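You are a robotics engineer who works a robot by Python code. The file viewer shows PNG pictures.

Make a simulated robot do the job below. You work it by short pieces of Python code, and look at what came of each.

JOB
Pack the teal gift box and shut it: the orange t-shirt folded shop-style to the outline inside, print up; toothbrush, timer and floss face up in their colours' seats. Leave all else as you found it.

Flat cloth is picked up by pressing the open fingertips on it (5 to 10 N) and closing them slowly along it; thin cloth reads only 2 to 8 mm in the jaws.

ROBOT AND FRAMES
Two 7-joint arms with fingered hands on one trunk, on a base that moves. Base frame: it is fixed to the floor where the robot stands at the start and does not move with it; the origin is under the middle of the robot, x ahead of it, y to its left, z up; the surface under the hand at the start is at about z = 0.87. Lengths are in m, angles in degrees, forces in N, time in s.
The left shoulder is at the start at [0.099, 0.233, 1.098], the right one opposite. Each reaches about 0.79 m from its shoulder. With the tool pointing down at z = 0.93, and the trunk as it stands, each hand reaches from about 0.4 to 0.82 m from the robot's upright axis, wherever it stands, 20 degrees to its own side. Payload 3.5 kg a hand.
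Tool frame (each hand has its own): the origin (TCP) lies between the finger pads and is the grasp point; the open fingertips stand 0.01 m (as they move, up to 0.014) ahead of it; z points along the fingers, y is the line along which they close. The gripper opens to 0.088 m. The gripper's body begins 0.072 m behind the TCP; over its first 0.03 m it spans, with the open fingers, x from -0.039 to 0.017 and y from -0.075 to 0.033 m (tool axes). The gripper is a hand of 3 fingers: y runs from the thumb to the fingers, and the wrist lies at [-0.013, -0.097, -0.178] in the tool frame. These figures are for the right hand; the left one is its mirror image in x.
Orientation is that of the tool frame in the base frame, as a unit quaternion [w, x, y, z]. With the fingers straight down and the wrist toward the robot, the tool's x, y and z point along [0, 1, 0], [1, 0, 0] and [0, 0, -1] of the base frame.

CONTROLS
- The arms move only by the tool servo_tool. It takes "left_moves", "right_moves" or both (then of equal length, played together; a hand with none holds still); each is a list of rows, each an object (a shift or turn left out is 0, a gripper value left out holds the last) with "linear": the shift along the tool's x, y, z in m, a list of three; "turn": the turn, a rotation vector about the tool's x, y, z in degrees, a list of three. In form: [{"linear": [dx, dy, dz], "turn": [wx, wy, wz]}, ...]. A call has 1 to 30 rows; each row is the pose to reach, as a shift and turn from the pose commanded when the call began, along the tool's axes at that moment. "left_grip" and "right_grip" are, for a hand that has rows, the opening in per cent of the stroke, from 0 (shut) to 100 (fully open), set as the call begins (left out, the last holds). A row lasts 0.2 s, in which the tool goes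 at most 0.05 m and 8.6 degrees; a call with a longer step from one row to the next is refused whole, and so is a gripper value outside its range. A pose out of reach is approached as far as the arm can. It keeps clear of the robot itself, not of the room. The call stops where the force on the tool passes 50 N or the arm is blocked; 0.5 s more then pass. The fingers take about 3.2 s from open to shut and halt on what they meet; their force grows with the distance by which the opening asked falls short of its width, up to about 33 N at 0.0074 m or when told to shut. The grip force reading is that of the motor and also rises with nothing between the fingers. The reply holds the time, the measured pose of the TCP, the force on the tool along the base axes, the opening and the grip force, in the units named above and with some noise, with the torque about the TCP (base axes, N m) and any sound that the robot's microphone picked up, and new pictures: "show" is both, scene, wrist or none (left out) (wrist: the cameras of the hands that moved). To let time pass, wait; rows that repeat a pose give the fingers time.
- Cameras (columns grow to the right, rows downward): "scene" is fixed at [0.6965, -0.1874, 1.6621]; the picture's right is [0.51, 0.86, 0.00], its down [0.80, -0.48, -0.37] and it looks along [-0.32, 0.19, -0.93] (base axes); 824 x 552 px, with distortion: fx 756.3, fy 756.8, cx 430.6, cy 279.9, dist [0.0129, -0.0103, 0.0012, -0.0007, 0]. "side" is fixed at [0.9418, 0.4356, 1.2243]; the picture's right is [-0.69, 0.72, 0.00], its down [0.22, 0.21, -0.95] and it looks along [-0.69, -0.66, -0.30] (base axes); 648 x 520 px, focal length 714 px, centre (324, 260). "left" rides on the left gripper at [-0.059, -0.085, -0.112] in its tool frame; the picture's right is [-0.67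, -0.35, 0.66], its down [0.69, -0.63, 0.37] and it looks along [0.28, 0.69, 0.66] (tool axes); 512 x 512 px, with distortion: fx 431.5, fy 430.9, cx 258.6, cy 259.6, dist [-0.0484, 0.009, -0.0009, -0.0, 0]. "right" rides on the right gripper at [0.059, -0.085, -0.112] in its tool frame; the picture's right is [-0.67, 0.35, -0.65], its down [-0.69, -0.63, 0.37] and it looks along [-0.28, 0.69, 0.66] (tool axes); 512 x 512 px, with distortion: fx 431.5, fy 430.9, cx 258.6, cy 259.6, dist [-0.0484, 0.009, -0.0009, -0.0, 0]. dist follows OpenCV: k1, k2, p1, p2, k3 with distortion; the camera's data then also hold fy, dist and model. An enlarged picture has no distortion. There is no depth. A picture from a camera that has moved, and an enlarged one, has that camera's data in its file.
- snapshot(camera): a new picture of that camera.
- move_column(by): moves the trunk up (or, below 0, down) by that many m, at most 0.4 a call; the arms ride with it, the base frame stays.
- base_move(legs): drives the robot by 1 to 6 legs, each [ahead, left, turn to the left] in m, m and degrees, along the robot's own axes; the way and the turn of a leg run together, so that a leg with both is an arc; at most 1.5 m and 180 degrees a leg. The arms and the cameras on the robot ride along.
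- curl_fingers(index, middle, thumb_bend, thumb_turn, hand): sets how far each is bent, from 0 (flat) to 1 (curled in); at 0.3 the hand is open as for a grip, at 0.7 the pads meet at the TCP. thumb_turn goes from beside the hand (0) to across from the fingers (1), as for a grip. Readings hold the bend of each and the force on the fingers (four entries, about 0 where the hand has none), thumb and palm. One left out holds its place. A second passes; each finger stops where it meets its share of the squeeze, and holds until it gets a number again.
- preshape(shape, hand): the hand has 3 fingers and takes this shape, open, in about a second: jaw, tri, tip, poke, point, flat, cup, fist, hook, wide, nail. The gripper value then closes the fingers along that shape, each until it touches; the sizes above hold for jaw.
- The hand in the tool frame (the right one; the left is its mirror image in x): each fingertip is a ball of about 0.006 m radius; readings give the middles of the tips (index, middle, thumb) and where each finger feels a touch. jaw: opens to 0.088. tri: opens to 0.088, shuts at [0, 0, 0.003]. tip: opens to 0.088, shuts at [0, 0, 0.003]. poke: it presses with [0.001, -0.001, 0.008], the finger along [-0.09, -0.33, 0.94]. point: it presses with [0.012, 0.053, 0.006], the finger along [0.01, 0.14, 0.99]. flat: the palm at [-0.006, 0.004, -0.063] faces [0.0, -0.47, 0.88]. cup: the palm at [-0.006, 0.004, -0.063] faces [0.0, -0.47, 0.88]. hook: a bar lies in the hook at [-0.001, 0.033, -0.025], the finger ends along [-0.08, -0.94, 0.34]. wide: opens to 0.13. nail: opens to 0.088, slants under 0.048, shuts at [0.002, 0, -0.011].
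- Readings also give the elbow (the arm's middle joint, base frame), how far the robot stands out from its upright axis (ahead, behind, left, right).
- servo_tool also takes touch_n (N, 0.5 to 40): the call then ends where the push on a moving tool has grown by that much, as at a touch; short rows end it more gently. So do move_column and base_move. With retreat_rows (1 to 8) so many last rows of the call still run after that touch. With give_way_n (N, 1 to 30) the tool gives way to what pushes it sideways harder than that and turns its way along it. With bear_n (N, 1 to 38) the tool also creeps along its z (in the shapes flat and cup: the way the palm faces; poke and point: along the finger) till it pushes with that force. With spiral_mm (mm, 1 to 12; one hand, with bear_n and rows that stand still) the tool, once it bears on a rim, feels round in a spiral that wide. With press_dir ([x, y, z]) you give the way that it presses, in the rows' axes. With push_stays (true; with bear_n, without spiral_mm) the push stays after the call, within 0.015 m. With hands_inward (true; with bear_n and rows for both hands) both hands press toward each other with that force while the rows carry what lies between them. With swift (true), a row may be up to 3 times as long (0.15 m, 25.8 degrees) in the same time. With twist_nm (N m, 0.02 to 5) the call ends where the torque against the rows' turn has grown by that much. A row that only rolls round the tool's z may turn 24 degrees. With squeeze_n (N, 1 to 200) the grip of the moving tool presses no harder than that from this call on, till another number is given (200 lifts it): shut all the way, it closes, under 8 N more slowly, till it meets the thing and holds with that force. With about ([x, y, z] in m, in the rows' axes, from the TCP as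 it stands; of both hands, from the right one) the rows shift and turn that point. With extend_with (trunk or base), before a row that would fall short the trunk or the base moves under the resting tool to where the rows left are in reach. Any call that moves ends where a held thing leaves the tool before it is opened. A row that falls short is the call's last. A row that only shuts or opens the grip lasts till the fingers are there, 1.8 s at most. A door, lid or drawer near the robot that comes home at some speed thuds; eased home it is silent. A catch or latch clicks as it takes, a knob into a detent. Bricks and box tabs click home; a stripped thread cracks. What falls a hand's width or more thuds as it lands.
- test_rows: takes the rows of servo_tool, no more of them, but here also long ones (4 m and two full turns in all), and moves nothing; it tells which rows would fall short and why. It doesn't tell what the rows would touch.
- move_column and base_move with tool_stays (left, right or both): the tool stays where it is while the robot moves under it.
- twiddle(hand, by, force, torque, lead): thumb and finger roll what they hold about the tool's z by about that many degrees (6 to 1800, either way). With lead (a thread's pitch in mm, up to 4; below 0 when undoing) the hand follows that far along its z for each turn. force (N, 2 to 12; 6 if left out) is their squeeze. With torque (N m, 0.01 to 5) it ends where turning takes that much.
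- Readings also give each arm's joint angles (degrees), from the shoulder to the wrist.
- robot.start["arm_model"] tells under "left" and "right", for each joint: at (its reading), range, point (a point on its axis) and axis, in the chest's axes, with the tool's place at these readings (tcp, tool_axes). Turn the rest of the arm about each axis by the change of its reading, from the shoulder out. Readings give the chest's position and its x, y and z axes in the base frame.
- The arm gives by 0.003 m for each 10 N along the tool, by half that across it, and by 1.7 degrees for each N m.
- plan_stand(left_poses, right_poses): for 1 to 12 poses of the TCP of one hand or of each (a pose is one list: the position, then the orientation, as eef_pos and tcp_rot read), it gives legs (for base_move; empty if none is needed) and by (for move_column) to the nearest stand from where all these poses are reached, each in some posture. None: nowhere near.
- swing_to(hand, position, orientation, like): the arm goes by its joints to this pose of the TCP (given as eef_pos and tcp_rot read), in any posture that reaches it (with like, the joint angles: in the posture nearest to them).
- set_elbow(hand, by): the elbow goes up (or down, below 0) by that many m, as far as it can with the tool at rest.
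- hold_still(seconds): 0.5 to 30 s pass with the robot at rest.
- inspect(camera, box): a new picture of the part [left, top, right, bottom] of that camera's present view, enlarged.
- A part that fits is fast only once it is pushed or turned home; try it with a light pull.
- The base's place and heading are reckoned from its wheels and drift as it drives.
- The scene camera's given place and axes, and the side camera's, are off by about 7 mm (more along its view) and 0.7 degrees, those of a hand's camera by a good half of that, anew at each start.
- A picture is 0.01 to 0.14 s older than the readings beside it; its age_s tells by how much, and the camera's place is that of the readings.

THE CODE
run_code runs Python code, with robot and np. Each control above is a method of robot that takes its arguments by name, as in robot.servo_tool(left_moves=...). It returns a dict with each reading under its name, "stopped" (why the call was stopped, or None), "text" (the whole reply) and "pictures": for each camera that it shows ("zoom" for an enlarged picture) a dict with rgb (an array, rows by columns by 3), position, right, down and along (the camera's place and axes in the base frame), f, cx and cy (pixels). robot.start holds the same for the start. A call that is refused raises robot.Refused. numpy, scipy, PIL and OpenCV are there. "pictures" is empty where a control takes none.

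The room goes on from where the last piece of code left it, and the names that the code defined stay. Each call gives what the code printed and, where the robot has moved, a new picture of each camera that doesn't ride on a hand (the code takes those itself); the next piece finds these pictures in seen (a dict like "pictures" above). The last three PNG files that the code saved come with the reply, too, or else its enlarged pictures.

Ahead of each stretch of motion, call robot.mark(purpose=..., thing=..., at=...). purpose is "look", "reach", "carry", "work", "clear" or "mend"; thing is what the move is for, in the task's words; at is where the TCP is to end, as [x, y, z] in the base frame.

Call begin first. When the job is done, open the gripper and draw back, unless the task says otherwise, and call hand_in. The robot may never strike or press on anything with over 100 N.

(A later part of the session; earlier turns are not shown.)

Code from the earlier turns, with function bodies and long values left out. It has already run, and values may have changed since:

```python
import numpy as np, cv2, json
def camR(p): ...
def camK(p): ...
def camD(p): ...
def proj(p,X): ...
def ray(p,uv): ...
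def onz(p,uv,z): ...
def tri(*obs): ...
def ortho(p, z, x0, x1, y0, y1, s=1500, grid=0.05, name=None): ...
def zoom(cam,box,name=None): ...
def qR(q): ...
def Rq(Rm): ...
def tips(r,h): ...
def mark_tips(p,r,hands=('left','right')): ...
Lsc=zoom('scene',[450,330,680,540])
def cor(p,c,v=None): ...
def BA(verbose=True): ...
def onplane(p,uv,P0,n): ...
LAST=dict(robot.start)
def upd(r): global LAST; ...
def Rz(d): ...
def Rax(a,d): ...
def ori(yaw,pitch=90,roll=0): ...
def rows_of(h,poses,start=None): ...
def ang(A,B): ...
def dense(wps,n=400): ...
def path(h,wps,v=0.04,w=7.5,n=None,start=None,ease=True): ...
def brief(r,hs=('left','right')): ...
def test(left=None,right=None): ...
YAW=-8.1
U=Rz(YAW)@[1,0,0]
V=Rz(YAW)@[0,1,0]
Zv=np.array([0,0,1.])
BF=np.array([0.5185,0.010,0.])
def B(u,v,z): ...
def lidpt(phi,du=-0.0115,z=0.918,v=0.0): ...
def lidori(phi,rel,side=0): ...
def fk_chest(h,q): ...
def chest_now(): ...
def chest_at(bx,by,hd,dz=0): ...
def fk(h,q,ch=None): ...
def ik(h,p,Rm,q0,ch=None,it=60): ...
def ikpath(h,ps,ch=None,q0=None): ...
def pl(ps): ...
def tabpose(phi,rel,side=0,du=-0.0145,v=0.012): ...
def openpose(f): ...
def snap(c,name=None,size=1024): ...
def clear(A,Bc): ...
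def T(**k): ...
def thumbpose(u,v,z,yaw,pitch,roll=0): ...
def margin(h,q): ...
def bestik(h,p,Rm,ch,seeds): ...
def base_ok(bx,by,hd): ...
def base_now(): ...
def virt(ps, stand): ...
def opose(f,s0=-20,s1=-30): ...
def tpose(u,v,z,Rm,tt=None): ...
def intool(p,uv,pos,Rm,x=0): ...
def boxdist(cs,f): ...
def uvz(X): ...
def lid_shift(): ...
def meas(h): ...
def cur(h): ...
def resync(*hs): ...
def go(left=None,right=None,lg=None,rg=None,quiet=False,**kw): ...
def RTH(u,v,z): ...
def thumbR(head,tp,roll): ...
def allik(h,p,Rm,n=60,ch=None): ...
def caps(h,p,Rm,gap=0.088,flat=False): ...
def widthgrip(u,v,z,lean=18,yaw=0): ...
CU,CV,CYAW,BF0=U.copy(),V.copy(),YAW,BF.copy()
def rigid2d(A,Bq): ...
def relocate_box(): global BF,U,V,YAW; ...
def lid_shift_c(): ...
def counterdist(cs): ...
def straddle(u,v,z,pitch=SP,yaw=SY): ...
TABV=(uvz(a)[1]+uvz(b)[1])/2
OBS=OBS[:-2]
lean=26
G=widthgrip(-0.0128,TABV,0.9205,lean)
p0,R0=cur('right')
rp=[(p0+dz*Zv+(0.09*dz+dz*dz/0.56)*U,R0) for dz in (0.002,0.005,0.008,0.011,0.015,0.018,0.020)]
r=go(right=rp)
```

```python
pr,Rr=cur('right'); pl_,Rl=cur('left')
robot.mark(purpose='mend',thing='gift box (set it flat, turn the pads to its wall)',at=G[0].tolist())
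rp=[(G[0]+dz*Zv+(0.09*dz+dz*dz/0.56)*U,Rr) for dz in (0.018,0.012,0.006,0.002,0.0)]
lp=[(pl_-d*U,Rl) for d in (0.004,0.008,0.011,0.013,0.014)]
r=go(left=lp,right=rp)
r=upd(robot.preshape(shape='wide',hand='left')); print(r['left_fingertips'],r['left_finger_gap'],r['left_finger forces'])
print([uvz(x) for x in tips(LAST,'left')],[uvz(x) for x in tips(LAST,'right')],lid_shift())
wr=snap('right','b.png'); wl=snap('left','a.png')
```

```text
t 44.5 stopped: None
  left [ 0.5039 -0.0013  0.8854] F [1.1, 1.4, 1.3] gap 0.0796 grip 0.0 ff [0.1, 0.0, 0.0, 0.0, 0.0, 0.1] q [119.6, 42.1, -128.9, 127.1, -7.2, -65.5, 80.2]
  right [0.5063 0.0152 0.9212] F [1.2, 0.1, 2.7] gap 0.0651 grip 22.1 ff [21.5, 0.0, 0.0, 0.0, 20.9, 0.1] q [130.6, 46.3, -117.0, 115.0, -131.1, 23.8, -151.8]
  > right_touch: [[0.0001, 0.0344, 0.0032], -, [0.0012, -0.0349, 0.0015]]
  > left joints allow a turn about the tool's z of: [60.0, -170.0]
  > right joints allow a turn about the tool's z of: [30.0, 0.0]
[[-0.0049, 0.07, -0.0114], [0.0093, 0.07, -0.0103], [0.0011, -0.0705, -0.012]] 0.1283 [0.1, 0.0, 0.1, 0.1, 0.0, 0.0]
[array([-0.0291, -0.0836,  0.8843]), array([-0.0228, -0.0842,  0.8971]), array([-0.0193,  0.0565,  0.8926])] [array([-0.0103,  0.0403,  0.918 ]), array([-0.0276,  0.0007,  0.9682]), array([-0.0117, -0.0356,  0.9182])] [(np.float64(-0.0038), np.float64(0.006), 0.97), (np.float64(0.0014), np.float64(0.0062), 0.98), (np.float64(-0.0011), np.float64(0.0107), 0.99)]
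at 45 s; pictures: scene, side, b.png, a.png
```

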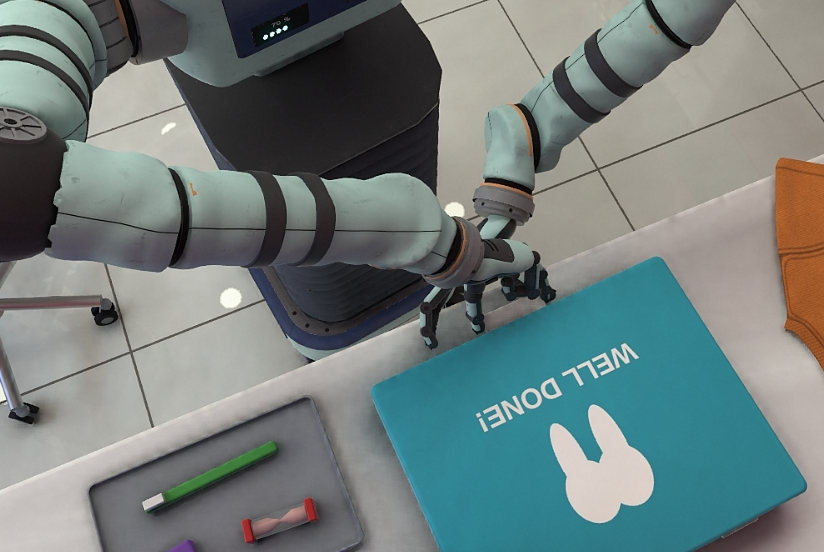

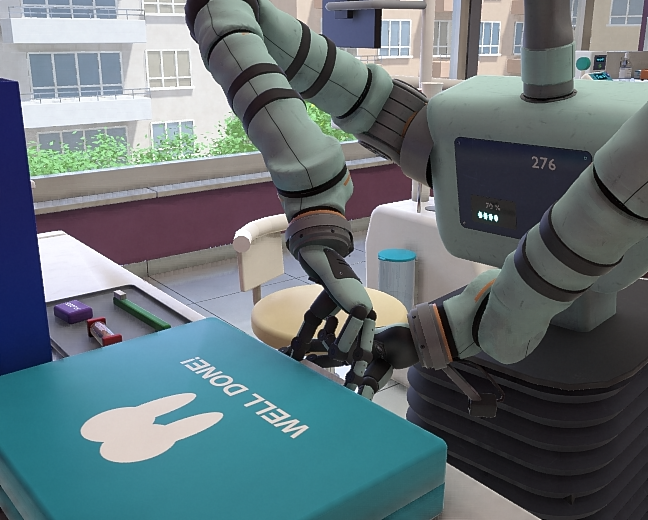

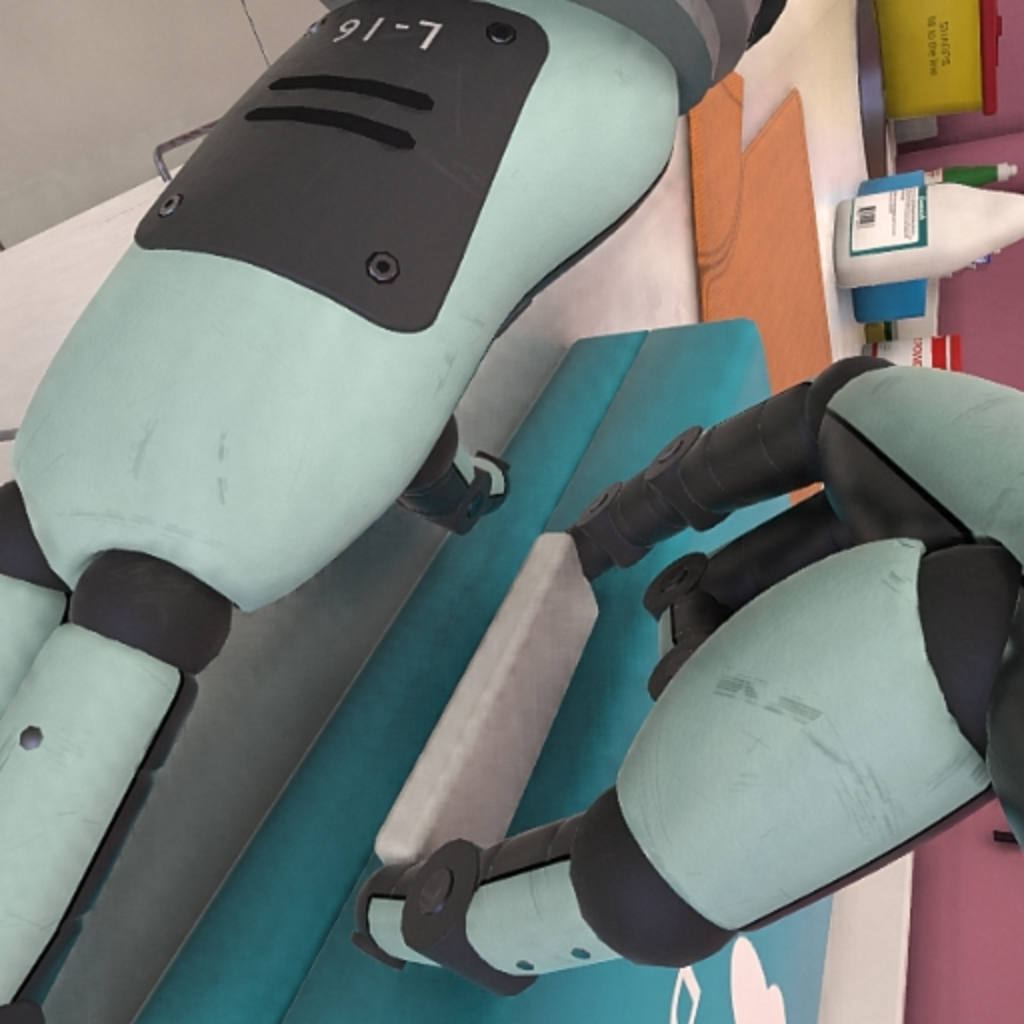

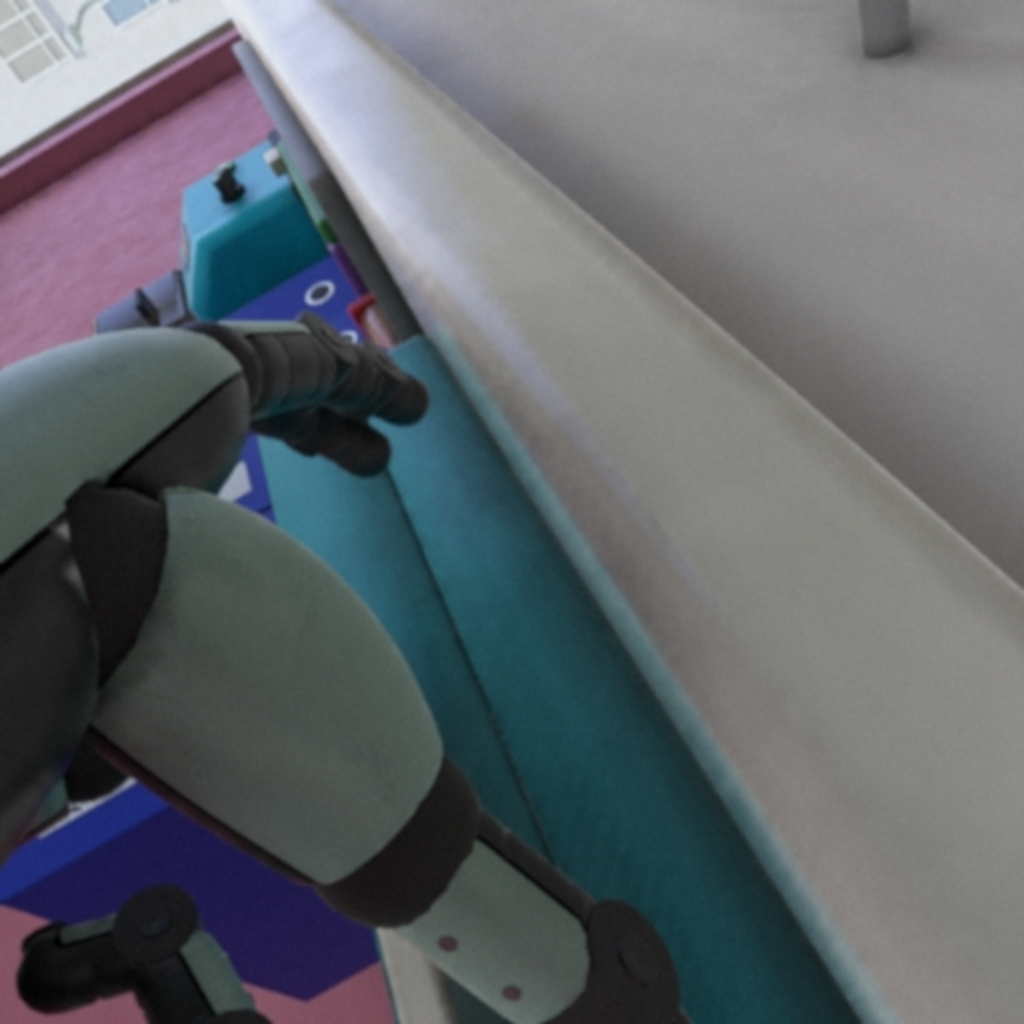

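```python
p0,R0=cur('left'); R1=Rz(1.4)@Rax(U,0.5)@R0
tipsT=np.array(LAST['left_fingertips'])
base=p0+0.008*V-0.0058*Zv
lp=[(p0+0.005*V-0.004*Zv+0.004*U,R1)]+[(base+d*U,R1) for d in (0.011,0.017,0.022,0.027,0.031,0.032)]
print([uvz(lp[2][0]+R1@t) for t in tipsT])
robot.mark(purpose='work',thing='gift box (steady its lower half)',at=lp[-1][0].tolist())
r=go(left=lp)
brief(r,['right']); print(LAST['left_fingertips'])
print([uvz(x) for x in tips(LAST,'left')],[uvz(x) for x in tips(LAST,'right')],lid_shift())
wr=snap('right','b.png'); wl=snap('left','a.png')
```

```text
[array([-0.0096, -0.0765,  0.878 ]), array([-0.0032, -0.077 ,  0.8907]), array([-0.0025,  0.0637,  0.8873])]
t 47.3 stopped: None
  left [0.5317 0.0033 0.8797] F [-13.6, 2.4, 3.9] gap 0.1289 grip 0.1 ff [0.0, 6.1, 0.1, 0.0, 7.1, 0.0] q [117.3, 43.7, -126.6, 122.2, -8.7, -59.4, 77.1]
  > left_touch: [-, [0.011, 0.0777, -0.0074], [0.0, -0.071, -0.0106]]
  > right_touch: [[-0.0022, 0.0347, 0.0036], -, [-0.0035, -0.0345, 0.0017]]
  > left joints allow a turn about the tool's z of: [60.0, -170.0]
t 47.3 stopped: None
  right [0.5102 0.0139 0.92  ] F [11.8, -0.9, -1.3] gap 0.0664 grip 22.1 ff [21.0, 0.0, 0.0, 0.0, 20.5, 0.0] q [130.6, 46.5, -117.0, 114.6, -131.1, 23.9, -151.8]
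  > left_touch: [-, [0.011, 0.0777, -0.0074], [0.0, -0.071, -0.0106]]
  > right_touch: [[-0.0022, 0.0347, 0.0036], -, [-0.0035, -0.0345, 0.0017]]
  > left joints allow a turn about the tool's z of: [60.0, -170.0]
[[-0.005, 0.0707, -0.0123], [0.0078, 0.0733, -0.0129], [-0.0006, -0.0719, -0.0147]]
[array([-0.001 , -0.077 ,  0.8779]), array([ 0.0032, -0.08  ,  0.8899]), array([0.0034, 0.0654, 0.8866])] [array([-0.0047,  0.0391,  0.9178]), array([-0.0234, -0.0004,  0.967 ]), array([-0.004 , -0.0364,  0.9189])] [(np.float64(0.0038), np.float64(0.0056), 0.98), (np.float64(0.0099), np.float64(0.0055), 0.97), (np.float64(0.0069), np.float64(0.0108), 0.99)]
at 47 s; pictures: scene, side, b.png, a.png
```

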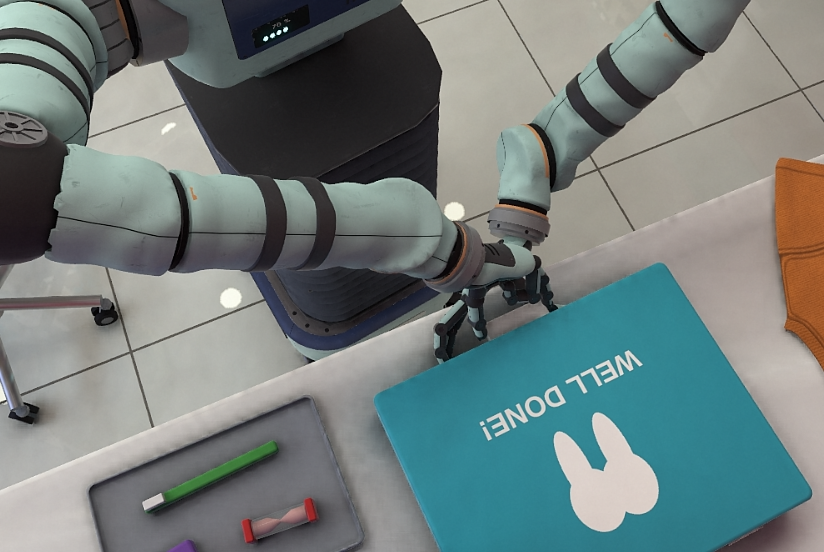

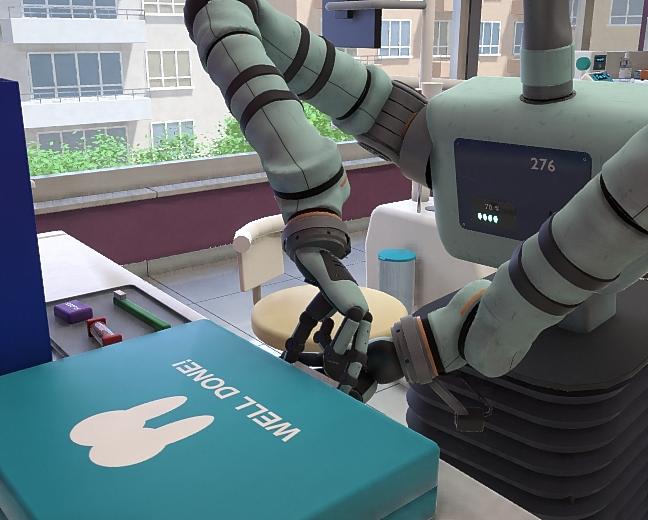

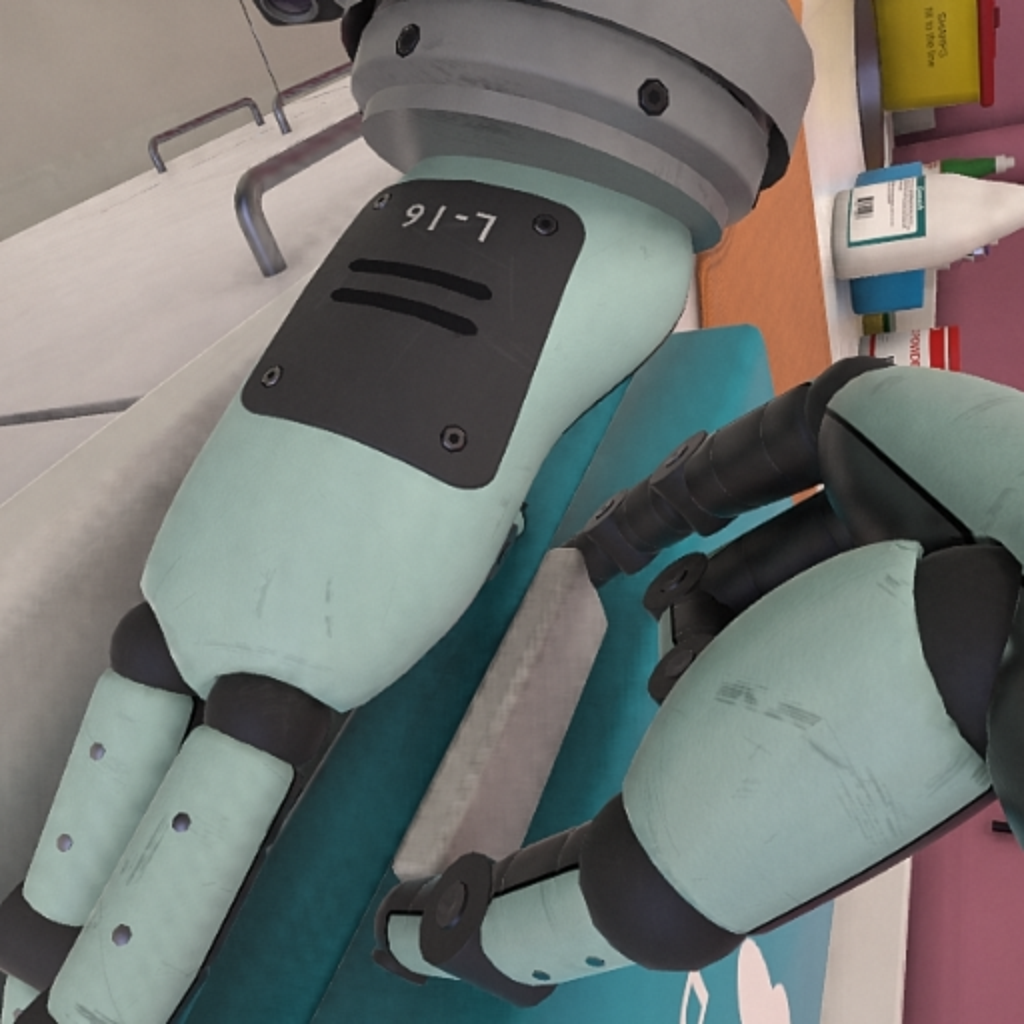

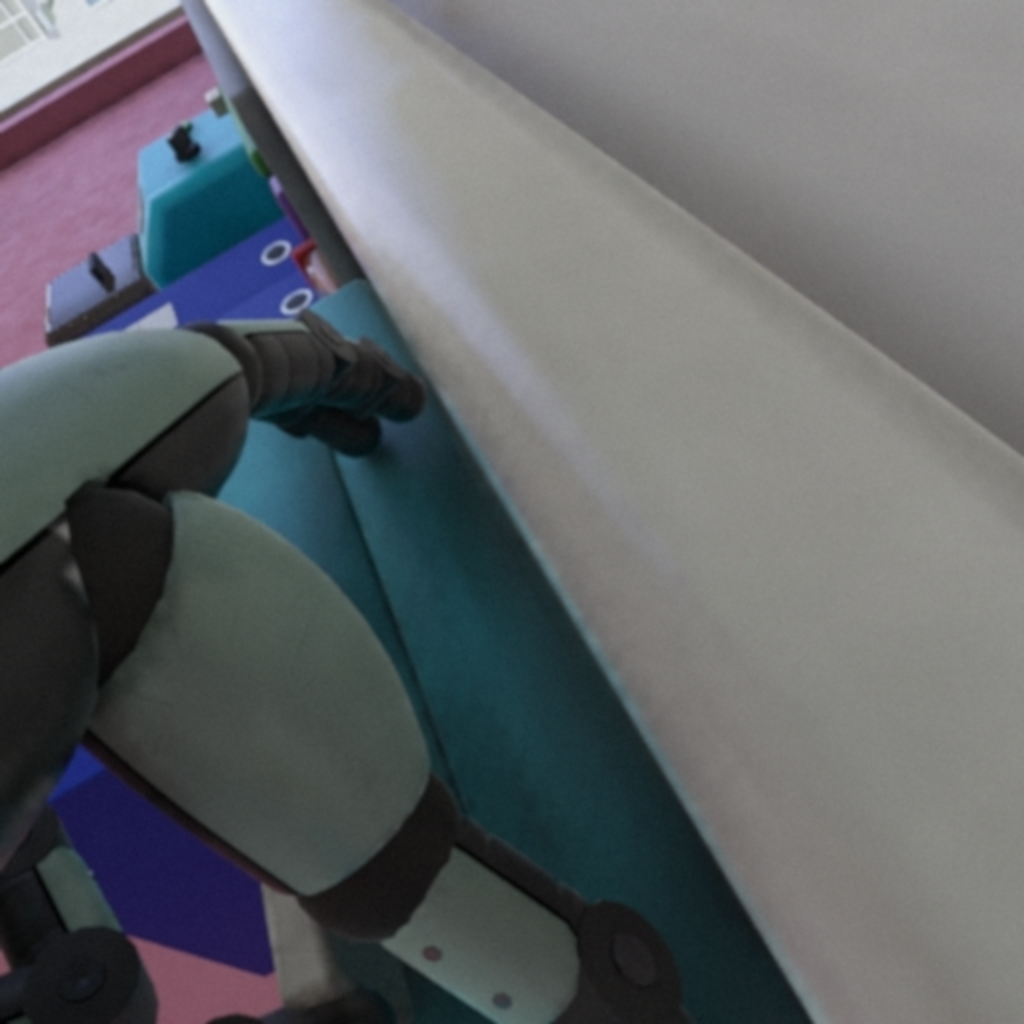

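```python
p0,R0=cur('right'); pl_,Rl=cur('left')
dzs=(0.0,0.002,0.005,0.009,0.013,0.017,0.021,0.023)
rp=[(p0+dz*Zv+(0.09*dz+dz*dz/0.56)*U,R0) for dz in dzs]
lp=[(pl_+d*U,Rl) for d in (0.003,0.005,0.005,0.005,0.005,0.005,0.005,0.005)]
robot.mark(purpose='work',thing='gift box lid',at=rp[-1][0].tolist())
r=go(left=lp,right=rp)
print([uvz(x) for x in tips(LAST,'left')],[uvz(x) for x in tips(LAST,'right')])
wr=snap('right','b.png'); wl=snap('left','a.png')
```

```text
t 49.0 stopped: stopped in row 7 (right hand): the held thing left the tool; the commanded pose is now the measured one
  left [0.5413 0.0024 0.8799] F [-1.0, 0.2, 1.6] gap 0.1267 grip 0.0 ff [0.0, 1.0, 0.1, 0.0, 0.1, 0.0] q [117.1, 43.7, -126.4, 120.1, -10.1, -57.2, 77.6]
  right [0.5085 0.015  0.9409] F [-0.9, -0.9, -1.1] gap 0.0165 grip 0.0 ff [0.0, 0.0, 0.1, 0.0, 0.1, 0.1] q [135.6, 46.4, -119.4, 114.6, -123.4, 20.8, -154.5]
  > left_touch: [-, [0.0156, 0.069, -0.0035], -]
  > left joints allow a turn about the tool's z of: [40.0, -170.0]
  > right joints allow a turn about the tool's z of: [30.0, 0.0]
  > stopped in row 7 (right hand): the held thing left the tool; the commanded pose is now the measured one
  (resync left 0.0012 0.3 )
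  (resync right 0.0027 0.2 )
[array([ 0.0086, -0.0769,  0.8782]), array([ 0.0179, -0.0737,  0.8921]), array([0.0168, 0.0633, 0.8873])] [array([-0.009 ,  0.0145,  0.9379]), array([-0.0227, -0.0004,  0.9833]), array([-0.0089, -0.0123,  0.9392])]
at 49 s; pictures: scene, side, b.png, a.png
```

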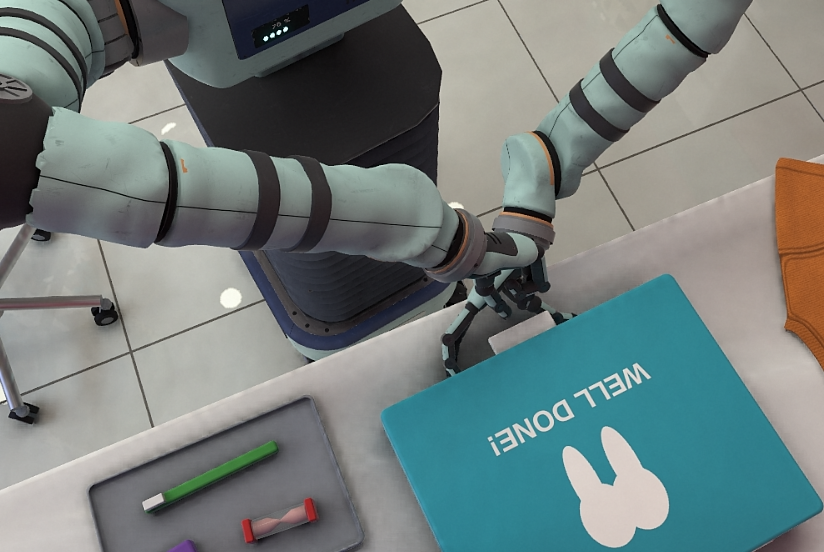

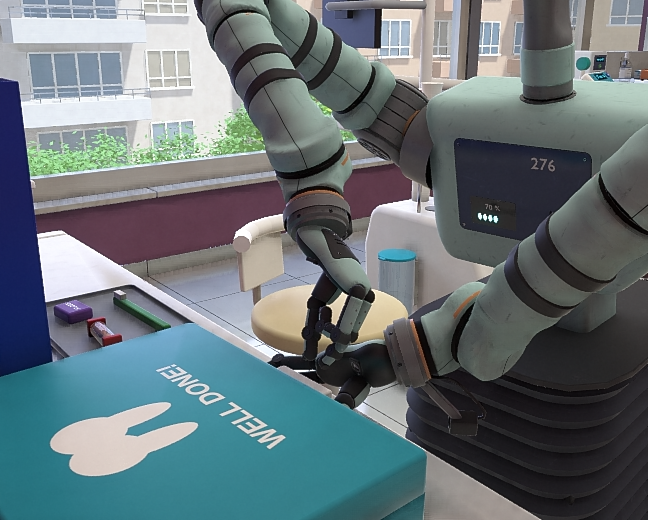

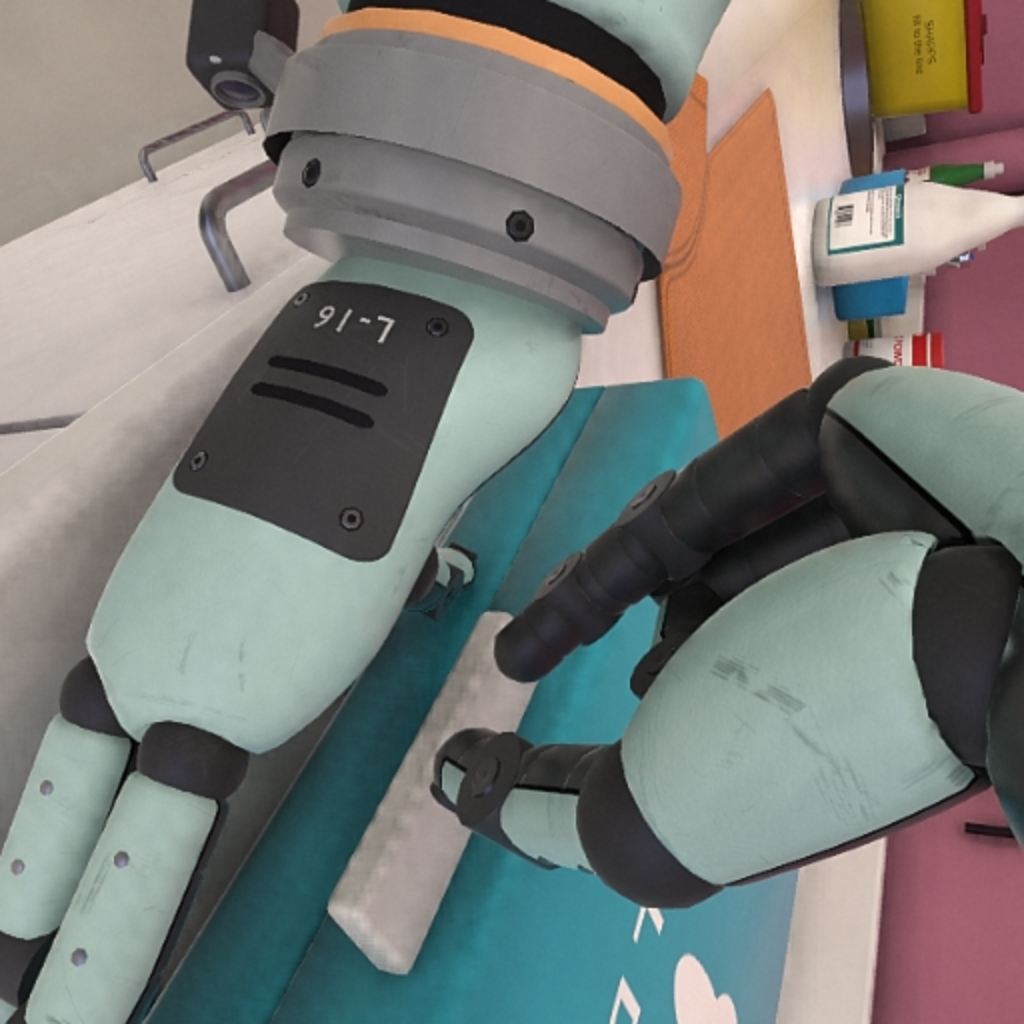

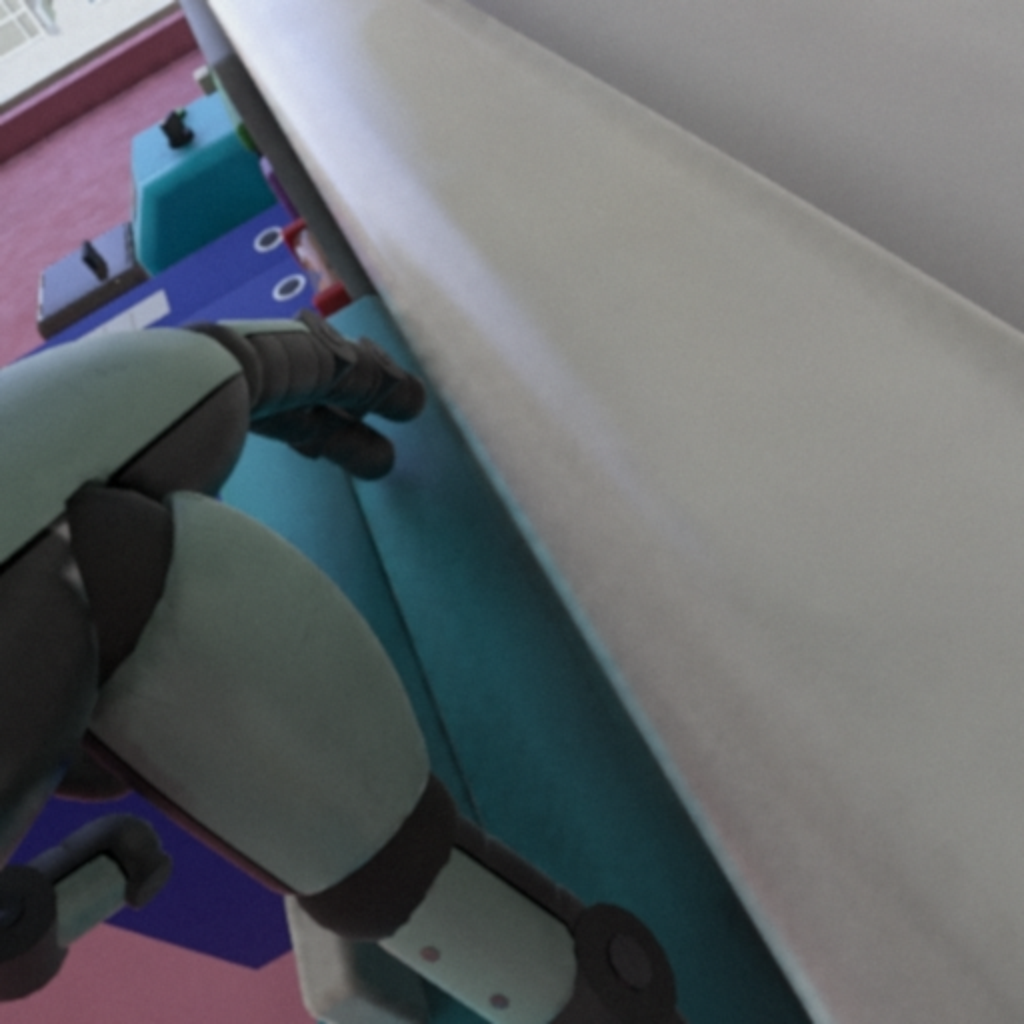

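```python
REF=ortho(cor(Lsc,'scene'),0.933,0.52,0.80,-0.14,0.17,s=2500,grid=0)[:,:,0].astype(np.float32)
def relocate_box(z=0.933):
    global U,V,YAW,BF
    p=cor(zoom('scene',[440,320,720,552]),'scene'); b=ortho(p,z,0.52,0.80,-0.14,0.17,s=2500,grid=0)[:,:,0].astype(np.float32)
    A=[];Bq=[]
    for x,y in ((0.609,0.072),(0.598,0.0),(0.589,-0.06),(0.64,-0.005),(0.675,-0.011)):
        u,v=int((0.17-y)*2500),int((0.80-x)*2500); best=(-1,)
        for a in np.arange(-6,9,1.0):
            M=cv2.getRotationMatrix2D((u,v),a,1); Tm=cv2.warpAffine(REF,M,REF.shape[::-1])[v-45:v+45,u-45:u+45]
            v0,u0=max(v-170,0),max(u-130,0); m=cv2.matchTemplate(b[v0:v+130,u0:u+130],Tm,cv2.TM_CCOEFF_NORMED); _,mx,_,l=cv2.minMaxLoc(m)
            if mx>best[0]: best=(mx,u0+l[0]+45,v0+l[1]+45)
        if best[0]>0.9: A.append([0.80-v/2500,0.17-u/2500,0]); Bq.append([0.80-best[2]/2500,0.17-best[1]/2500,0])
    th,t=rigid2d(A,Bq); YAW=CYAW+th; U=Rz(YAW)@[1,0,0]; V=Rz(YAW)@[0,1,0]; BF=Rz(th)@BF0+t; print('box',len(A),round(YAW,2),BF,'moved',(BF-BF0)@CU,(BF-BF0)@CV)
relocate_box()
print([uvz(x) for x in tips(LAST,'left')],[uvz(x) for x in tips(LAST,'right')])
zt=cor(zoom('scene',[430,250,620,390],'a.png'),'scene'); zs=zoom('side',[230,300,470,500],'b.png')
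```

```text
box 5 -5.24 [0.5412 0.0097 0.    ] moved 0.022532599683511848 0.0028833511915772833
[array([-0.016 , -0.0772,  0.8782]), array([-0.0066, -0.0742,  0.8921]), array([-0.0059,  0.0628,  0.8873])] [array([-0.0323,  0.0144,  0.9379]), array([-0.0463, -0.0003,  0.9833]), array([-0.0326, -0.0124,  0.9392])]
at 49 s; pictures: a.png, b.png
```

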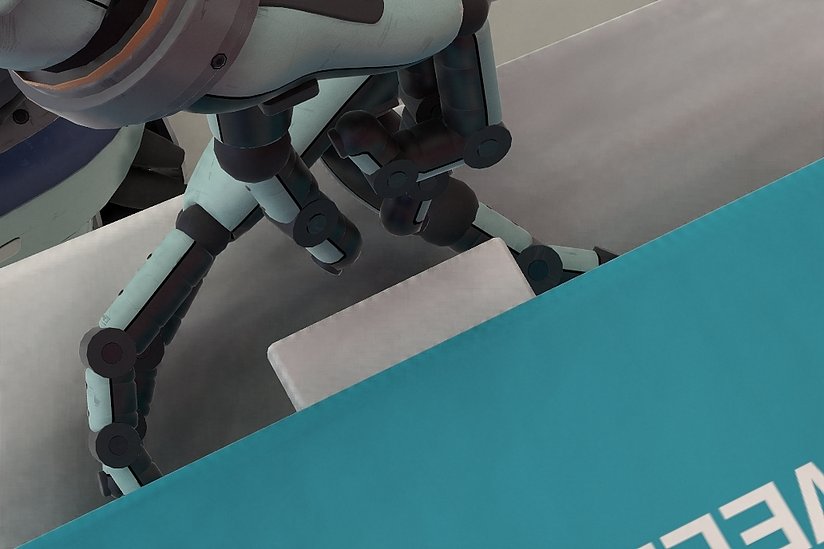

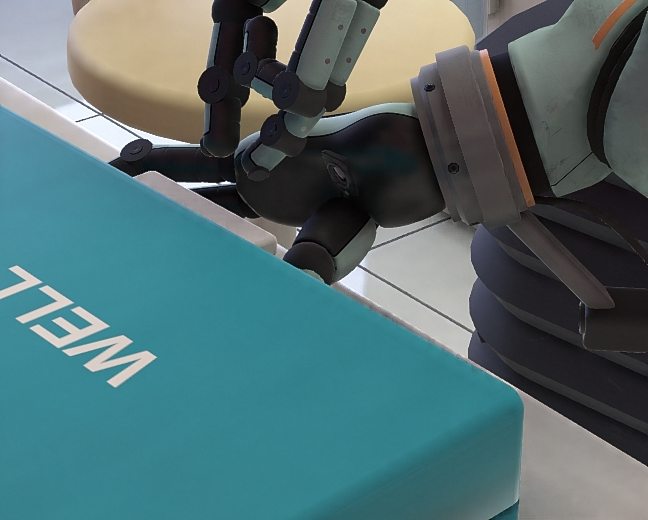

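```python
a=onz(zt,(267,347),0.921); b=onz(zt,(501,236),0.921); print(uvz(a),uvz(b)); TABV=(uvz(a)[1]+uvz(b)[1])/2
lean=38; zt_=np.sin(np.radians(lean))*U-np.cos(np.radians(lean))*Zv
tipG=B(-0.0085,TABV+0.0008,0.9143); G=(tipG-0.0045*zt_,widthgrip(0,0,0,lean)[1])
Gpre=(G[0]-0.03*zt_,G[1])
pl_,Rl=cur('left'); LB=(pl_-0.022*U+0.003*V,Rl)
n=10
rp=path('right',[Gpre],n=5); lp=path('left',[LB],n=5)
t=T(left=lp,right=rp+[]); print(t, T(right=rp+[G]))
robot.mark(purpose='mend',thing='gift box lid tab (grip it anew, deeper)',at=G[0].tolist())
r=go(left=lp,right=rp,rg=100)
r=upd(robot.curl_fingers(hand='left',index=0.0,middle=0.03)); print(r['left_fingertips'],r['left_bend'],r['right_finger_gap'],r['right_fingertips'])
print([uvz(x) for x in tips(LAST,'left')],[uvz(x) for x in tips(LAST,'right')])
```

```text
[-0.0205 -0.0336  0.921 ] [-0.0203  0.0361  0.921 ]
every row is in reach every row is in reach
t 50.9 stopped: None
  left [0.5194 0.0076 0.8796] F [0.8, 0.6, 1.3] gap 0.1287 grip 0.1 ff [0.0, 0.0, 0.0, 0.0, 0.1, 0.1] q [116.5, 44.9, -126.2, 125.0, -7.8, -61.6, 75.9]
  right [0.5112 0.0145 0.942 ] F [-0.5, 1.1, -0.2] gap 0.0832 grip 0.1 ff [0.0, 0.0, 0.1, 0.1, 0.0, 0.0] q [128.6, 48.9, -111.9, 120.8, -152.0, 37.6, -147.9]
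  > left joints allow a turn about the tool's z of: [70.0, -170.0]
  > right joints allow a turn about the tool's z of: [10.0, -30.0]
[[-0.0106, 0.081, -0.0212], [0.0091, 0.083, -0.0101], [0.0002, -0.0709, -0.0134]] [0.0, 0.06, 0.0, 1.0] 0.0832 [[-0.0001, 0.0493, 0.0014], [-0.0071, -0.003, -0.0383], [0.0002, -0.0498, 0.0009]]
[array([-0.0488, -0.0838,  0.8759]), array([-0.0311, -0.087 ,  0.8898]), array([-0.0305,  0.0672,  0.8867])] [array([-0.0293,  0.0514,  0.9411]), array([-0.0484, -0.0011,  0.9764]), array([-0.03  , -0.0477,  0.9408])]
at 52 s; pictures: scene, side
```

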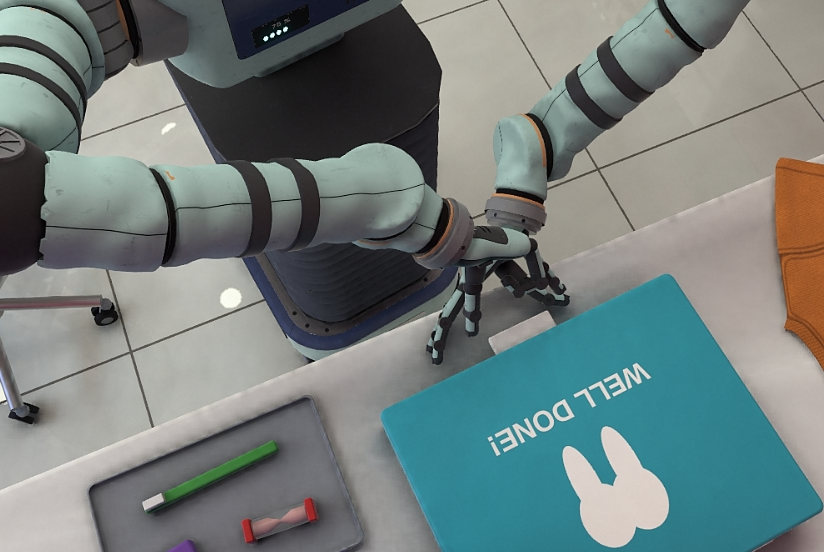

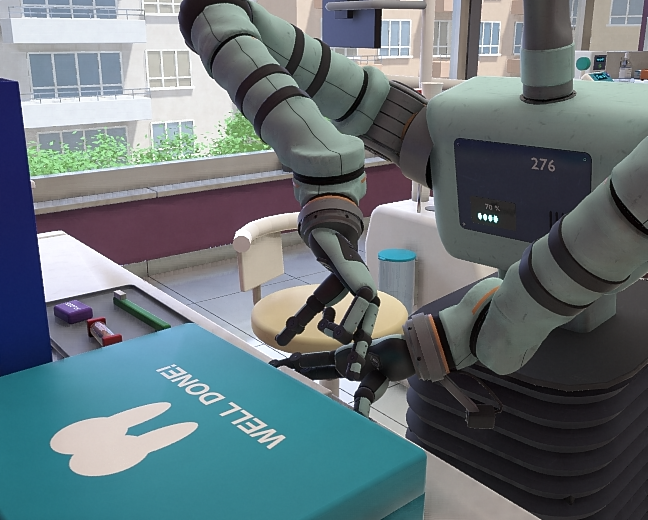

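```python
r=go(right=path('right',[G],n=3))
r=go(right=[cur('right')],rg=0,squeeze_n=200)
print([uvz(x) for x in tips(LAST,'right')],LAST['left_fingertips'])
wr=snap('right','b.png')
```

```text
t 53.0 stopped: None
  right [0.5296 0.0129 0.9177] F [-2.3, -0.9, 0.8] gap 0.0832 grip 0.1 ff [0.0, 0.0, 0.0, 0.0, 0.0, 0.0] q [124.1, 47.4, -112.0, 116.8, -155.1, 35.9, -147.8]
  > right joints allow a turn about the tool's z of: [10.0, -30.0]
t 54.5 stopped: None
  right [0.5306 0.0117 0.9189] F [0.3, -2.9, 2.7] gap 0.0642 grip 33.6 ff [31.5, 0.0, 0.0, 0.0, 33.6, 0.0] q [123.8, 47.6, -111.7, 116.9, -155.5, 36.4, -147.5]
  > right_touch: [[0.0028, 0.0353, 0.0034], -, [0.0015, -0.0345, 0.0022]]
  > right joints allow a turn about the tool's z of: [10.0, -30.0]
[array([-0.0106,  0.0382,  0.9151]), array([-0.032 , -0.0023,  0.9578]), array([-0.0105, -0.0372,  0.9155])] [[-0.0106, 0.081, -0.0212], [0.0088, 0.0861, -0.013], [0.0002, -0.0709, -0.0134]]
at 55 s; pictures: scene, side, b.png
```

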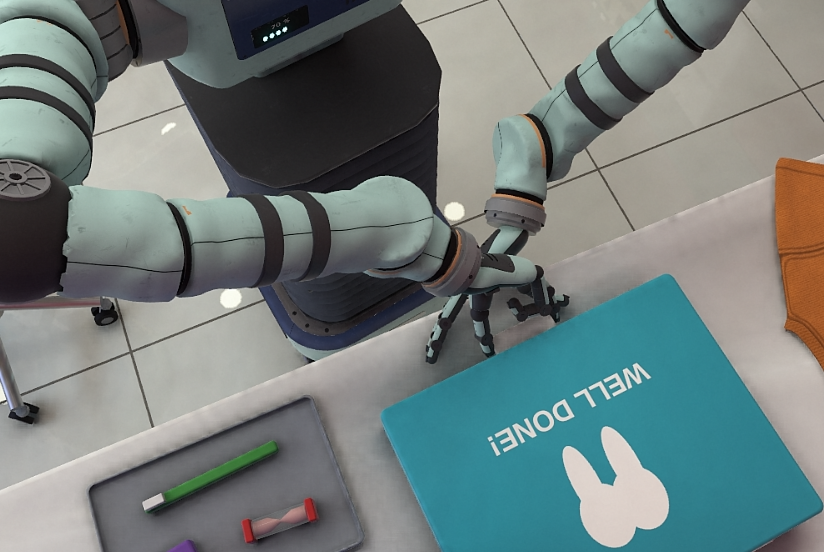

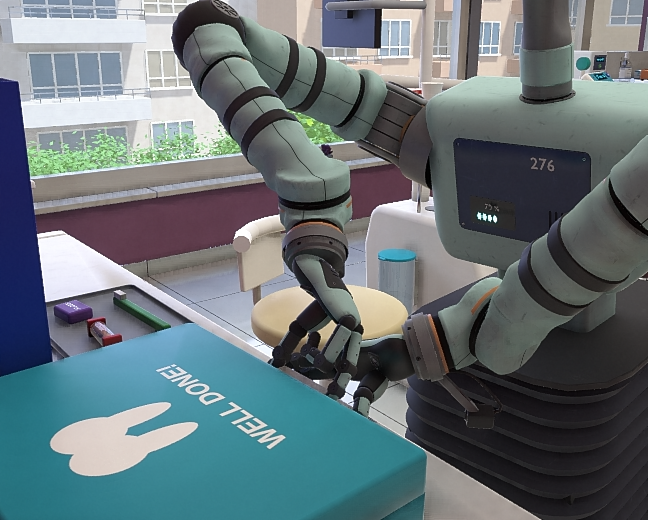

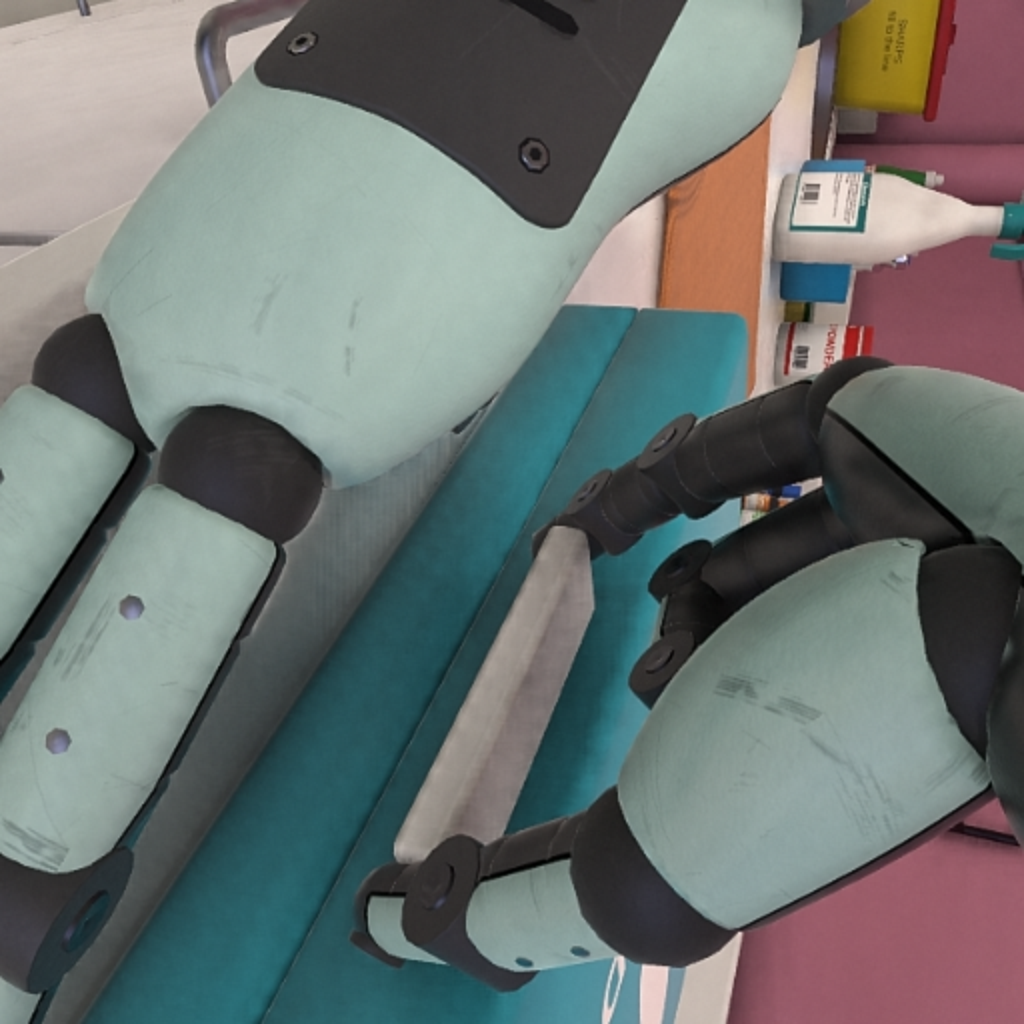

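```python
p0,R0=cur('right'); pl_,Rl=cur('left'); R1=Rz(1.1)@Rl
rp=[(p0-d*U,R0) for d in (0.004,0.011,0.018,0.023,0.027,0.030,0.031)]
lp=[(pl_+d*U+0.0007*Zv+0.003*V*min(1,i/2),R1) for i,d in enumerate((0,0,0.001,0.004,0.008,0.011,0.012))]
print(T(left=lp,right=rp))
robot.mark(purpose='work',thing='gift box (steady its lower half)',at=lp[-1][0].tolist())
r=go(left=lp,right=rp); print(LAST['left_fingertips'],LAST['right_fingertips'])
relocate_box()
print([uvz(x) for x in tips(LAST,'left')],[uvz(x) for x in tips(LAST,'right')])
wr=snap('right','b.png'); wl=snap('left','a.png')
```

```text
every row is in reach
t 56.4 stopped: None
  left [0.5273 0.0096 0.8816] F [-14.0, 2.9, 3.2] gap 0.1375 grip 6.8 ff [0.0, 4.2, 0.0, 0.1, 9.0, 0.0] q [117.6, 44.6, -126.5, 124.2, -6.1, -61.5, 76.4]
  right [0.5041 0.0148 0.917 ] F [15.2, -0.8, -0.4] gap 0.0642 grip 33.4 ff [32.6, 0.1, 0.0, 0.0, 32.5, 0.0] q [124.0, 47.8, -110.6, 122.2, -159.1, 42.2, -146.2]
  > left_touch: [-, [0.0101, 0.0872, -0.0111], [-0.0011, -0.0724, -0.0102]]
  > right_touch: [[-0.0011, 0.0351, 0.0034], -, [-0.0017, -0.0352, 0.0016]]
  > left joints allow a turn about the tool's z of: [60.0, -170.0]
  > right joints allow a turn about the tool's z of: [0.0, -40.0]
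[[-0.0106, 0.081, -0.0212], [0.0086, 0.0875, -0.0147], [-0.0023, -0.0715, -0.0143]] [[-0.0014, 0.0367, 0.0035], [-0.0072, -0.0027, -0.0496], [-0.0025, -0.0376, 0.0032]]
box 5 -5.57 [0.5184 0.0125 0.    ] moved -0.00040791631755991486 0.0024991514981702887
[array([-0.0159, -0.0826,  0.8777]), array([-0.0026, -0.0897,  0.8927]), array([-0.0038,  0.0695,  0.8869])] [array([-0.0112,  0.0376,  0.9153]), array([-0.0395, -0.0021,  0.9604]), array([-0.0106, -0.0367,  0.9158])]
at 56 s; pictures: scene, side, b.png, a.png
```

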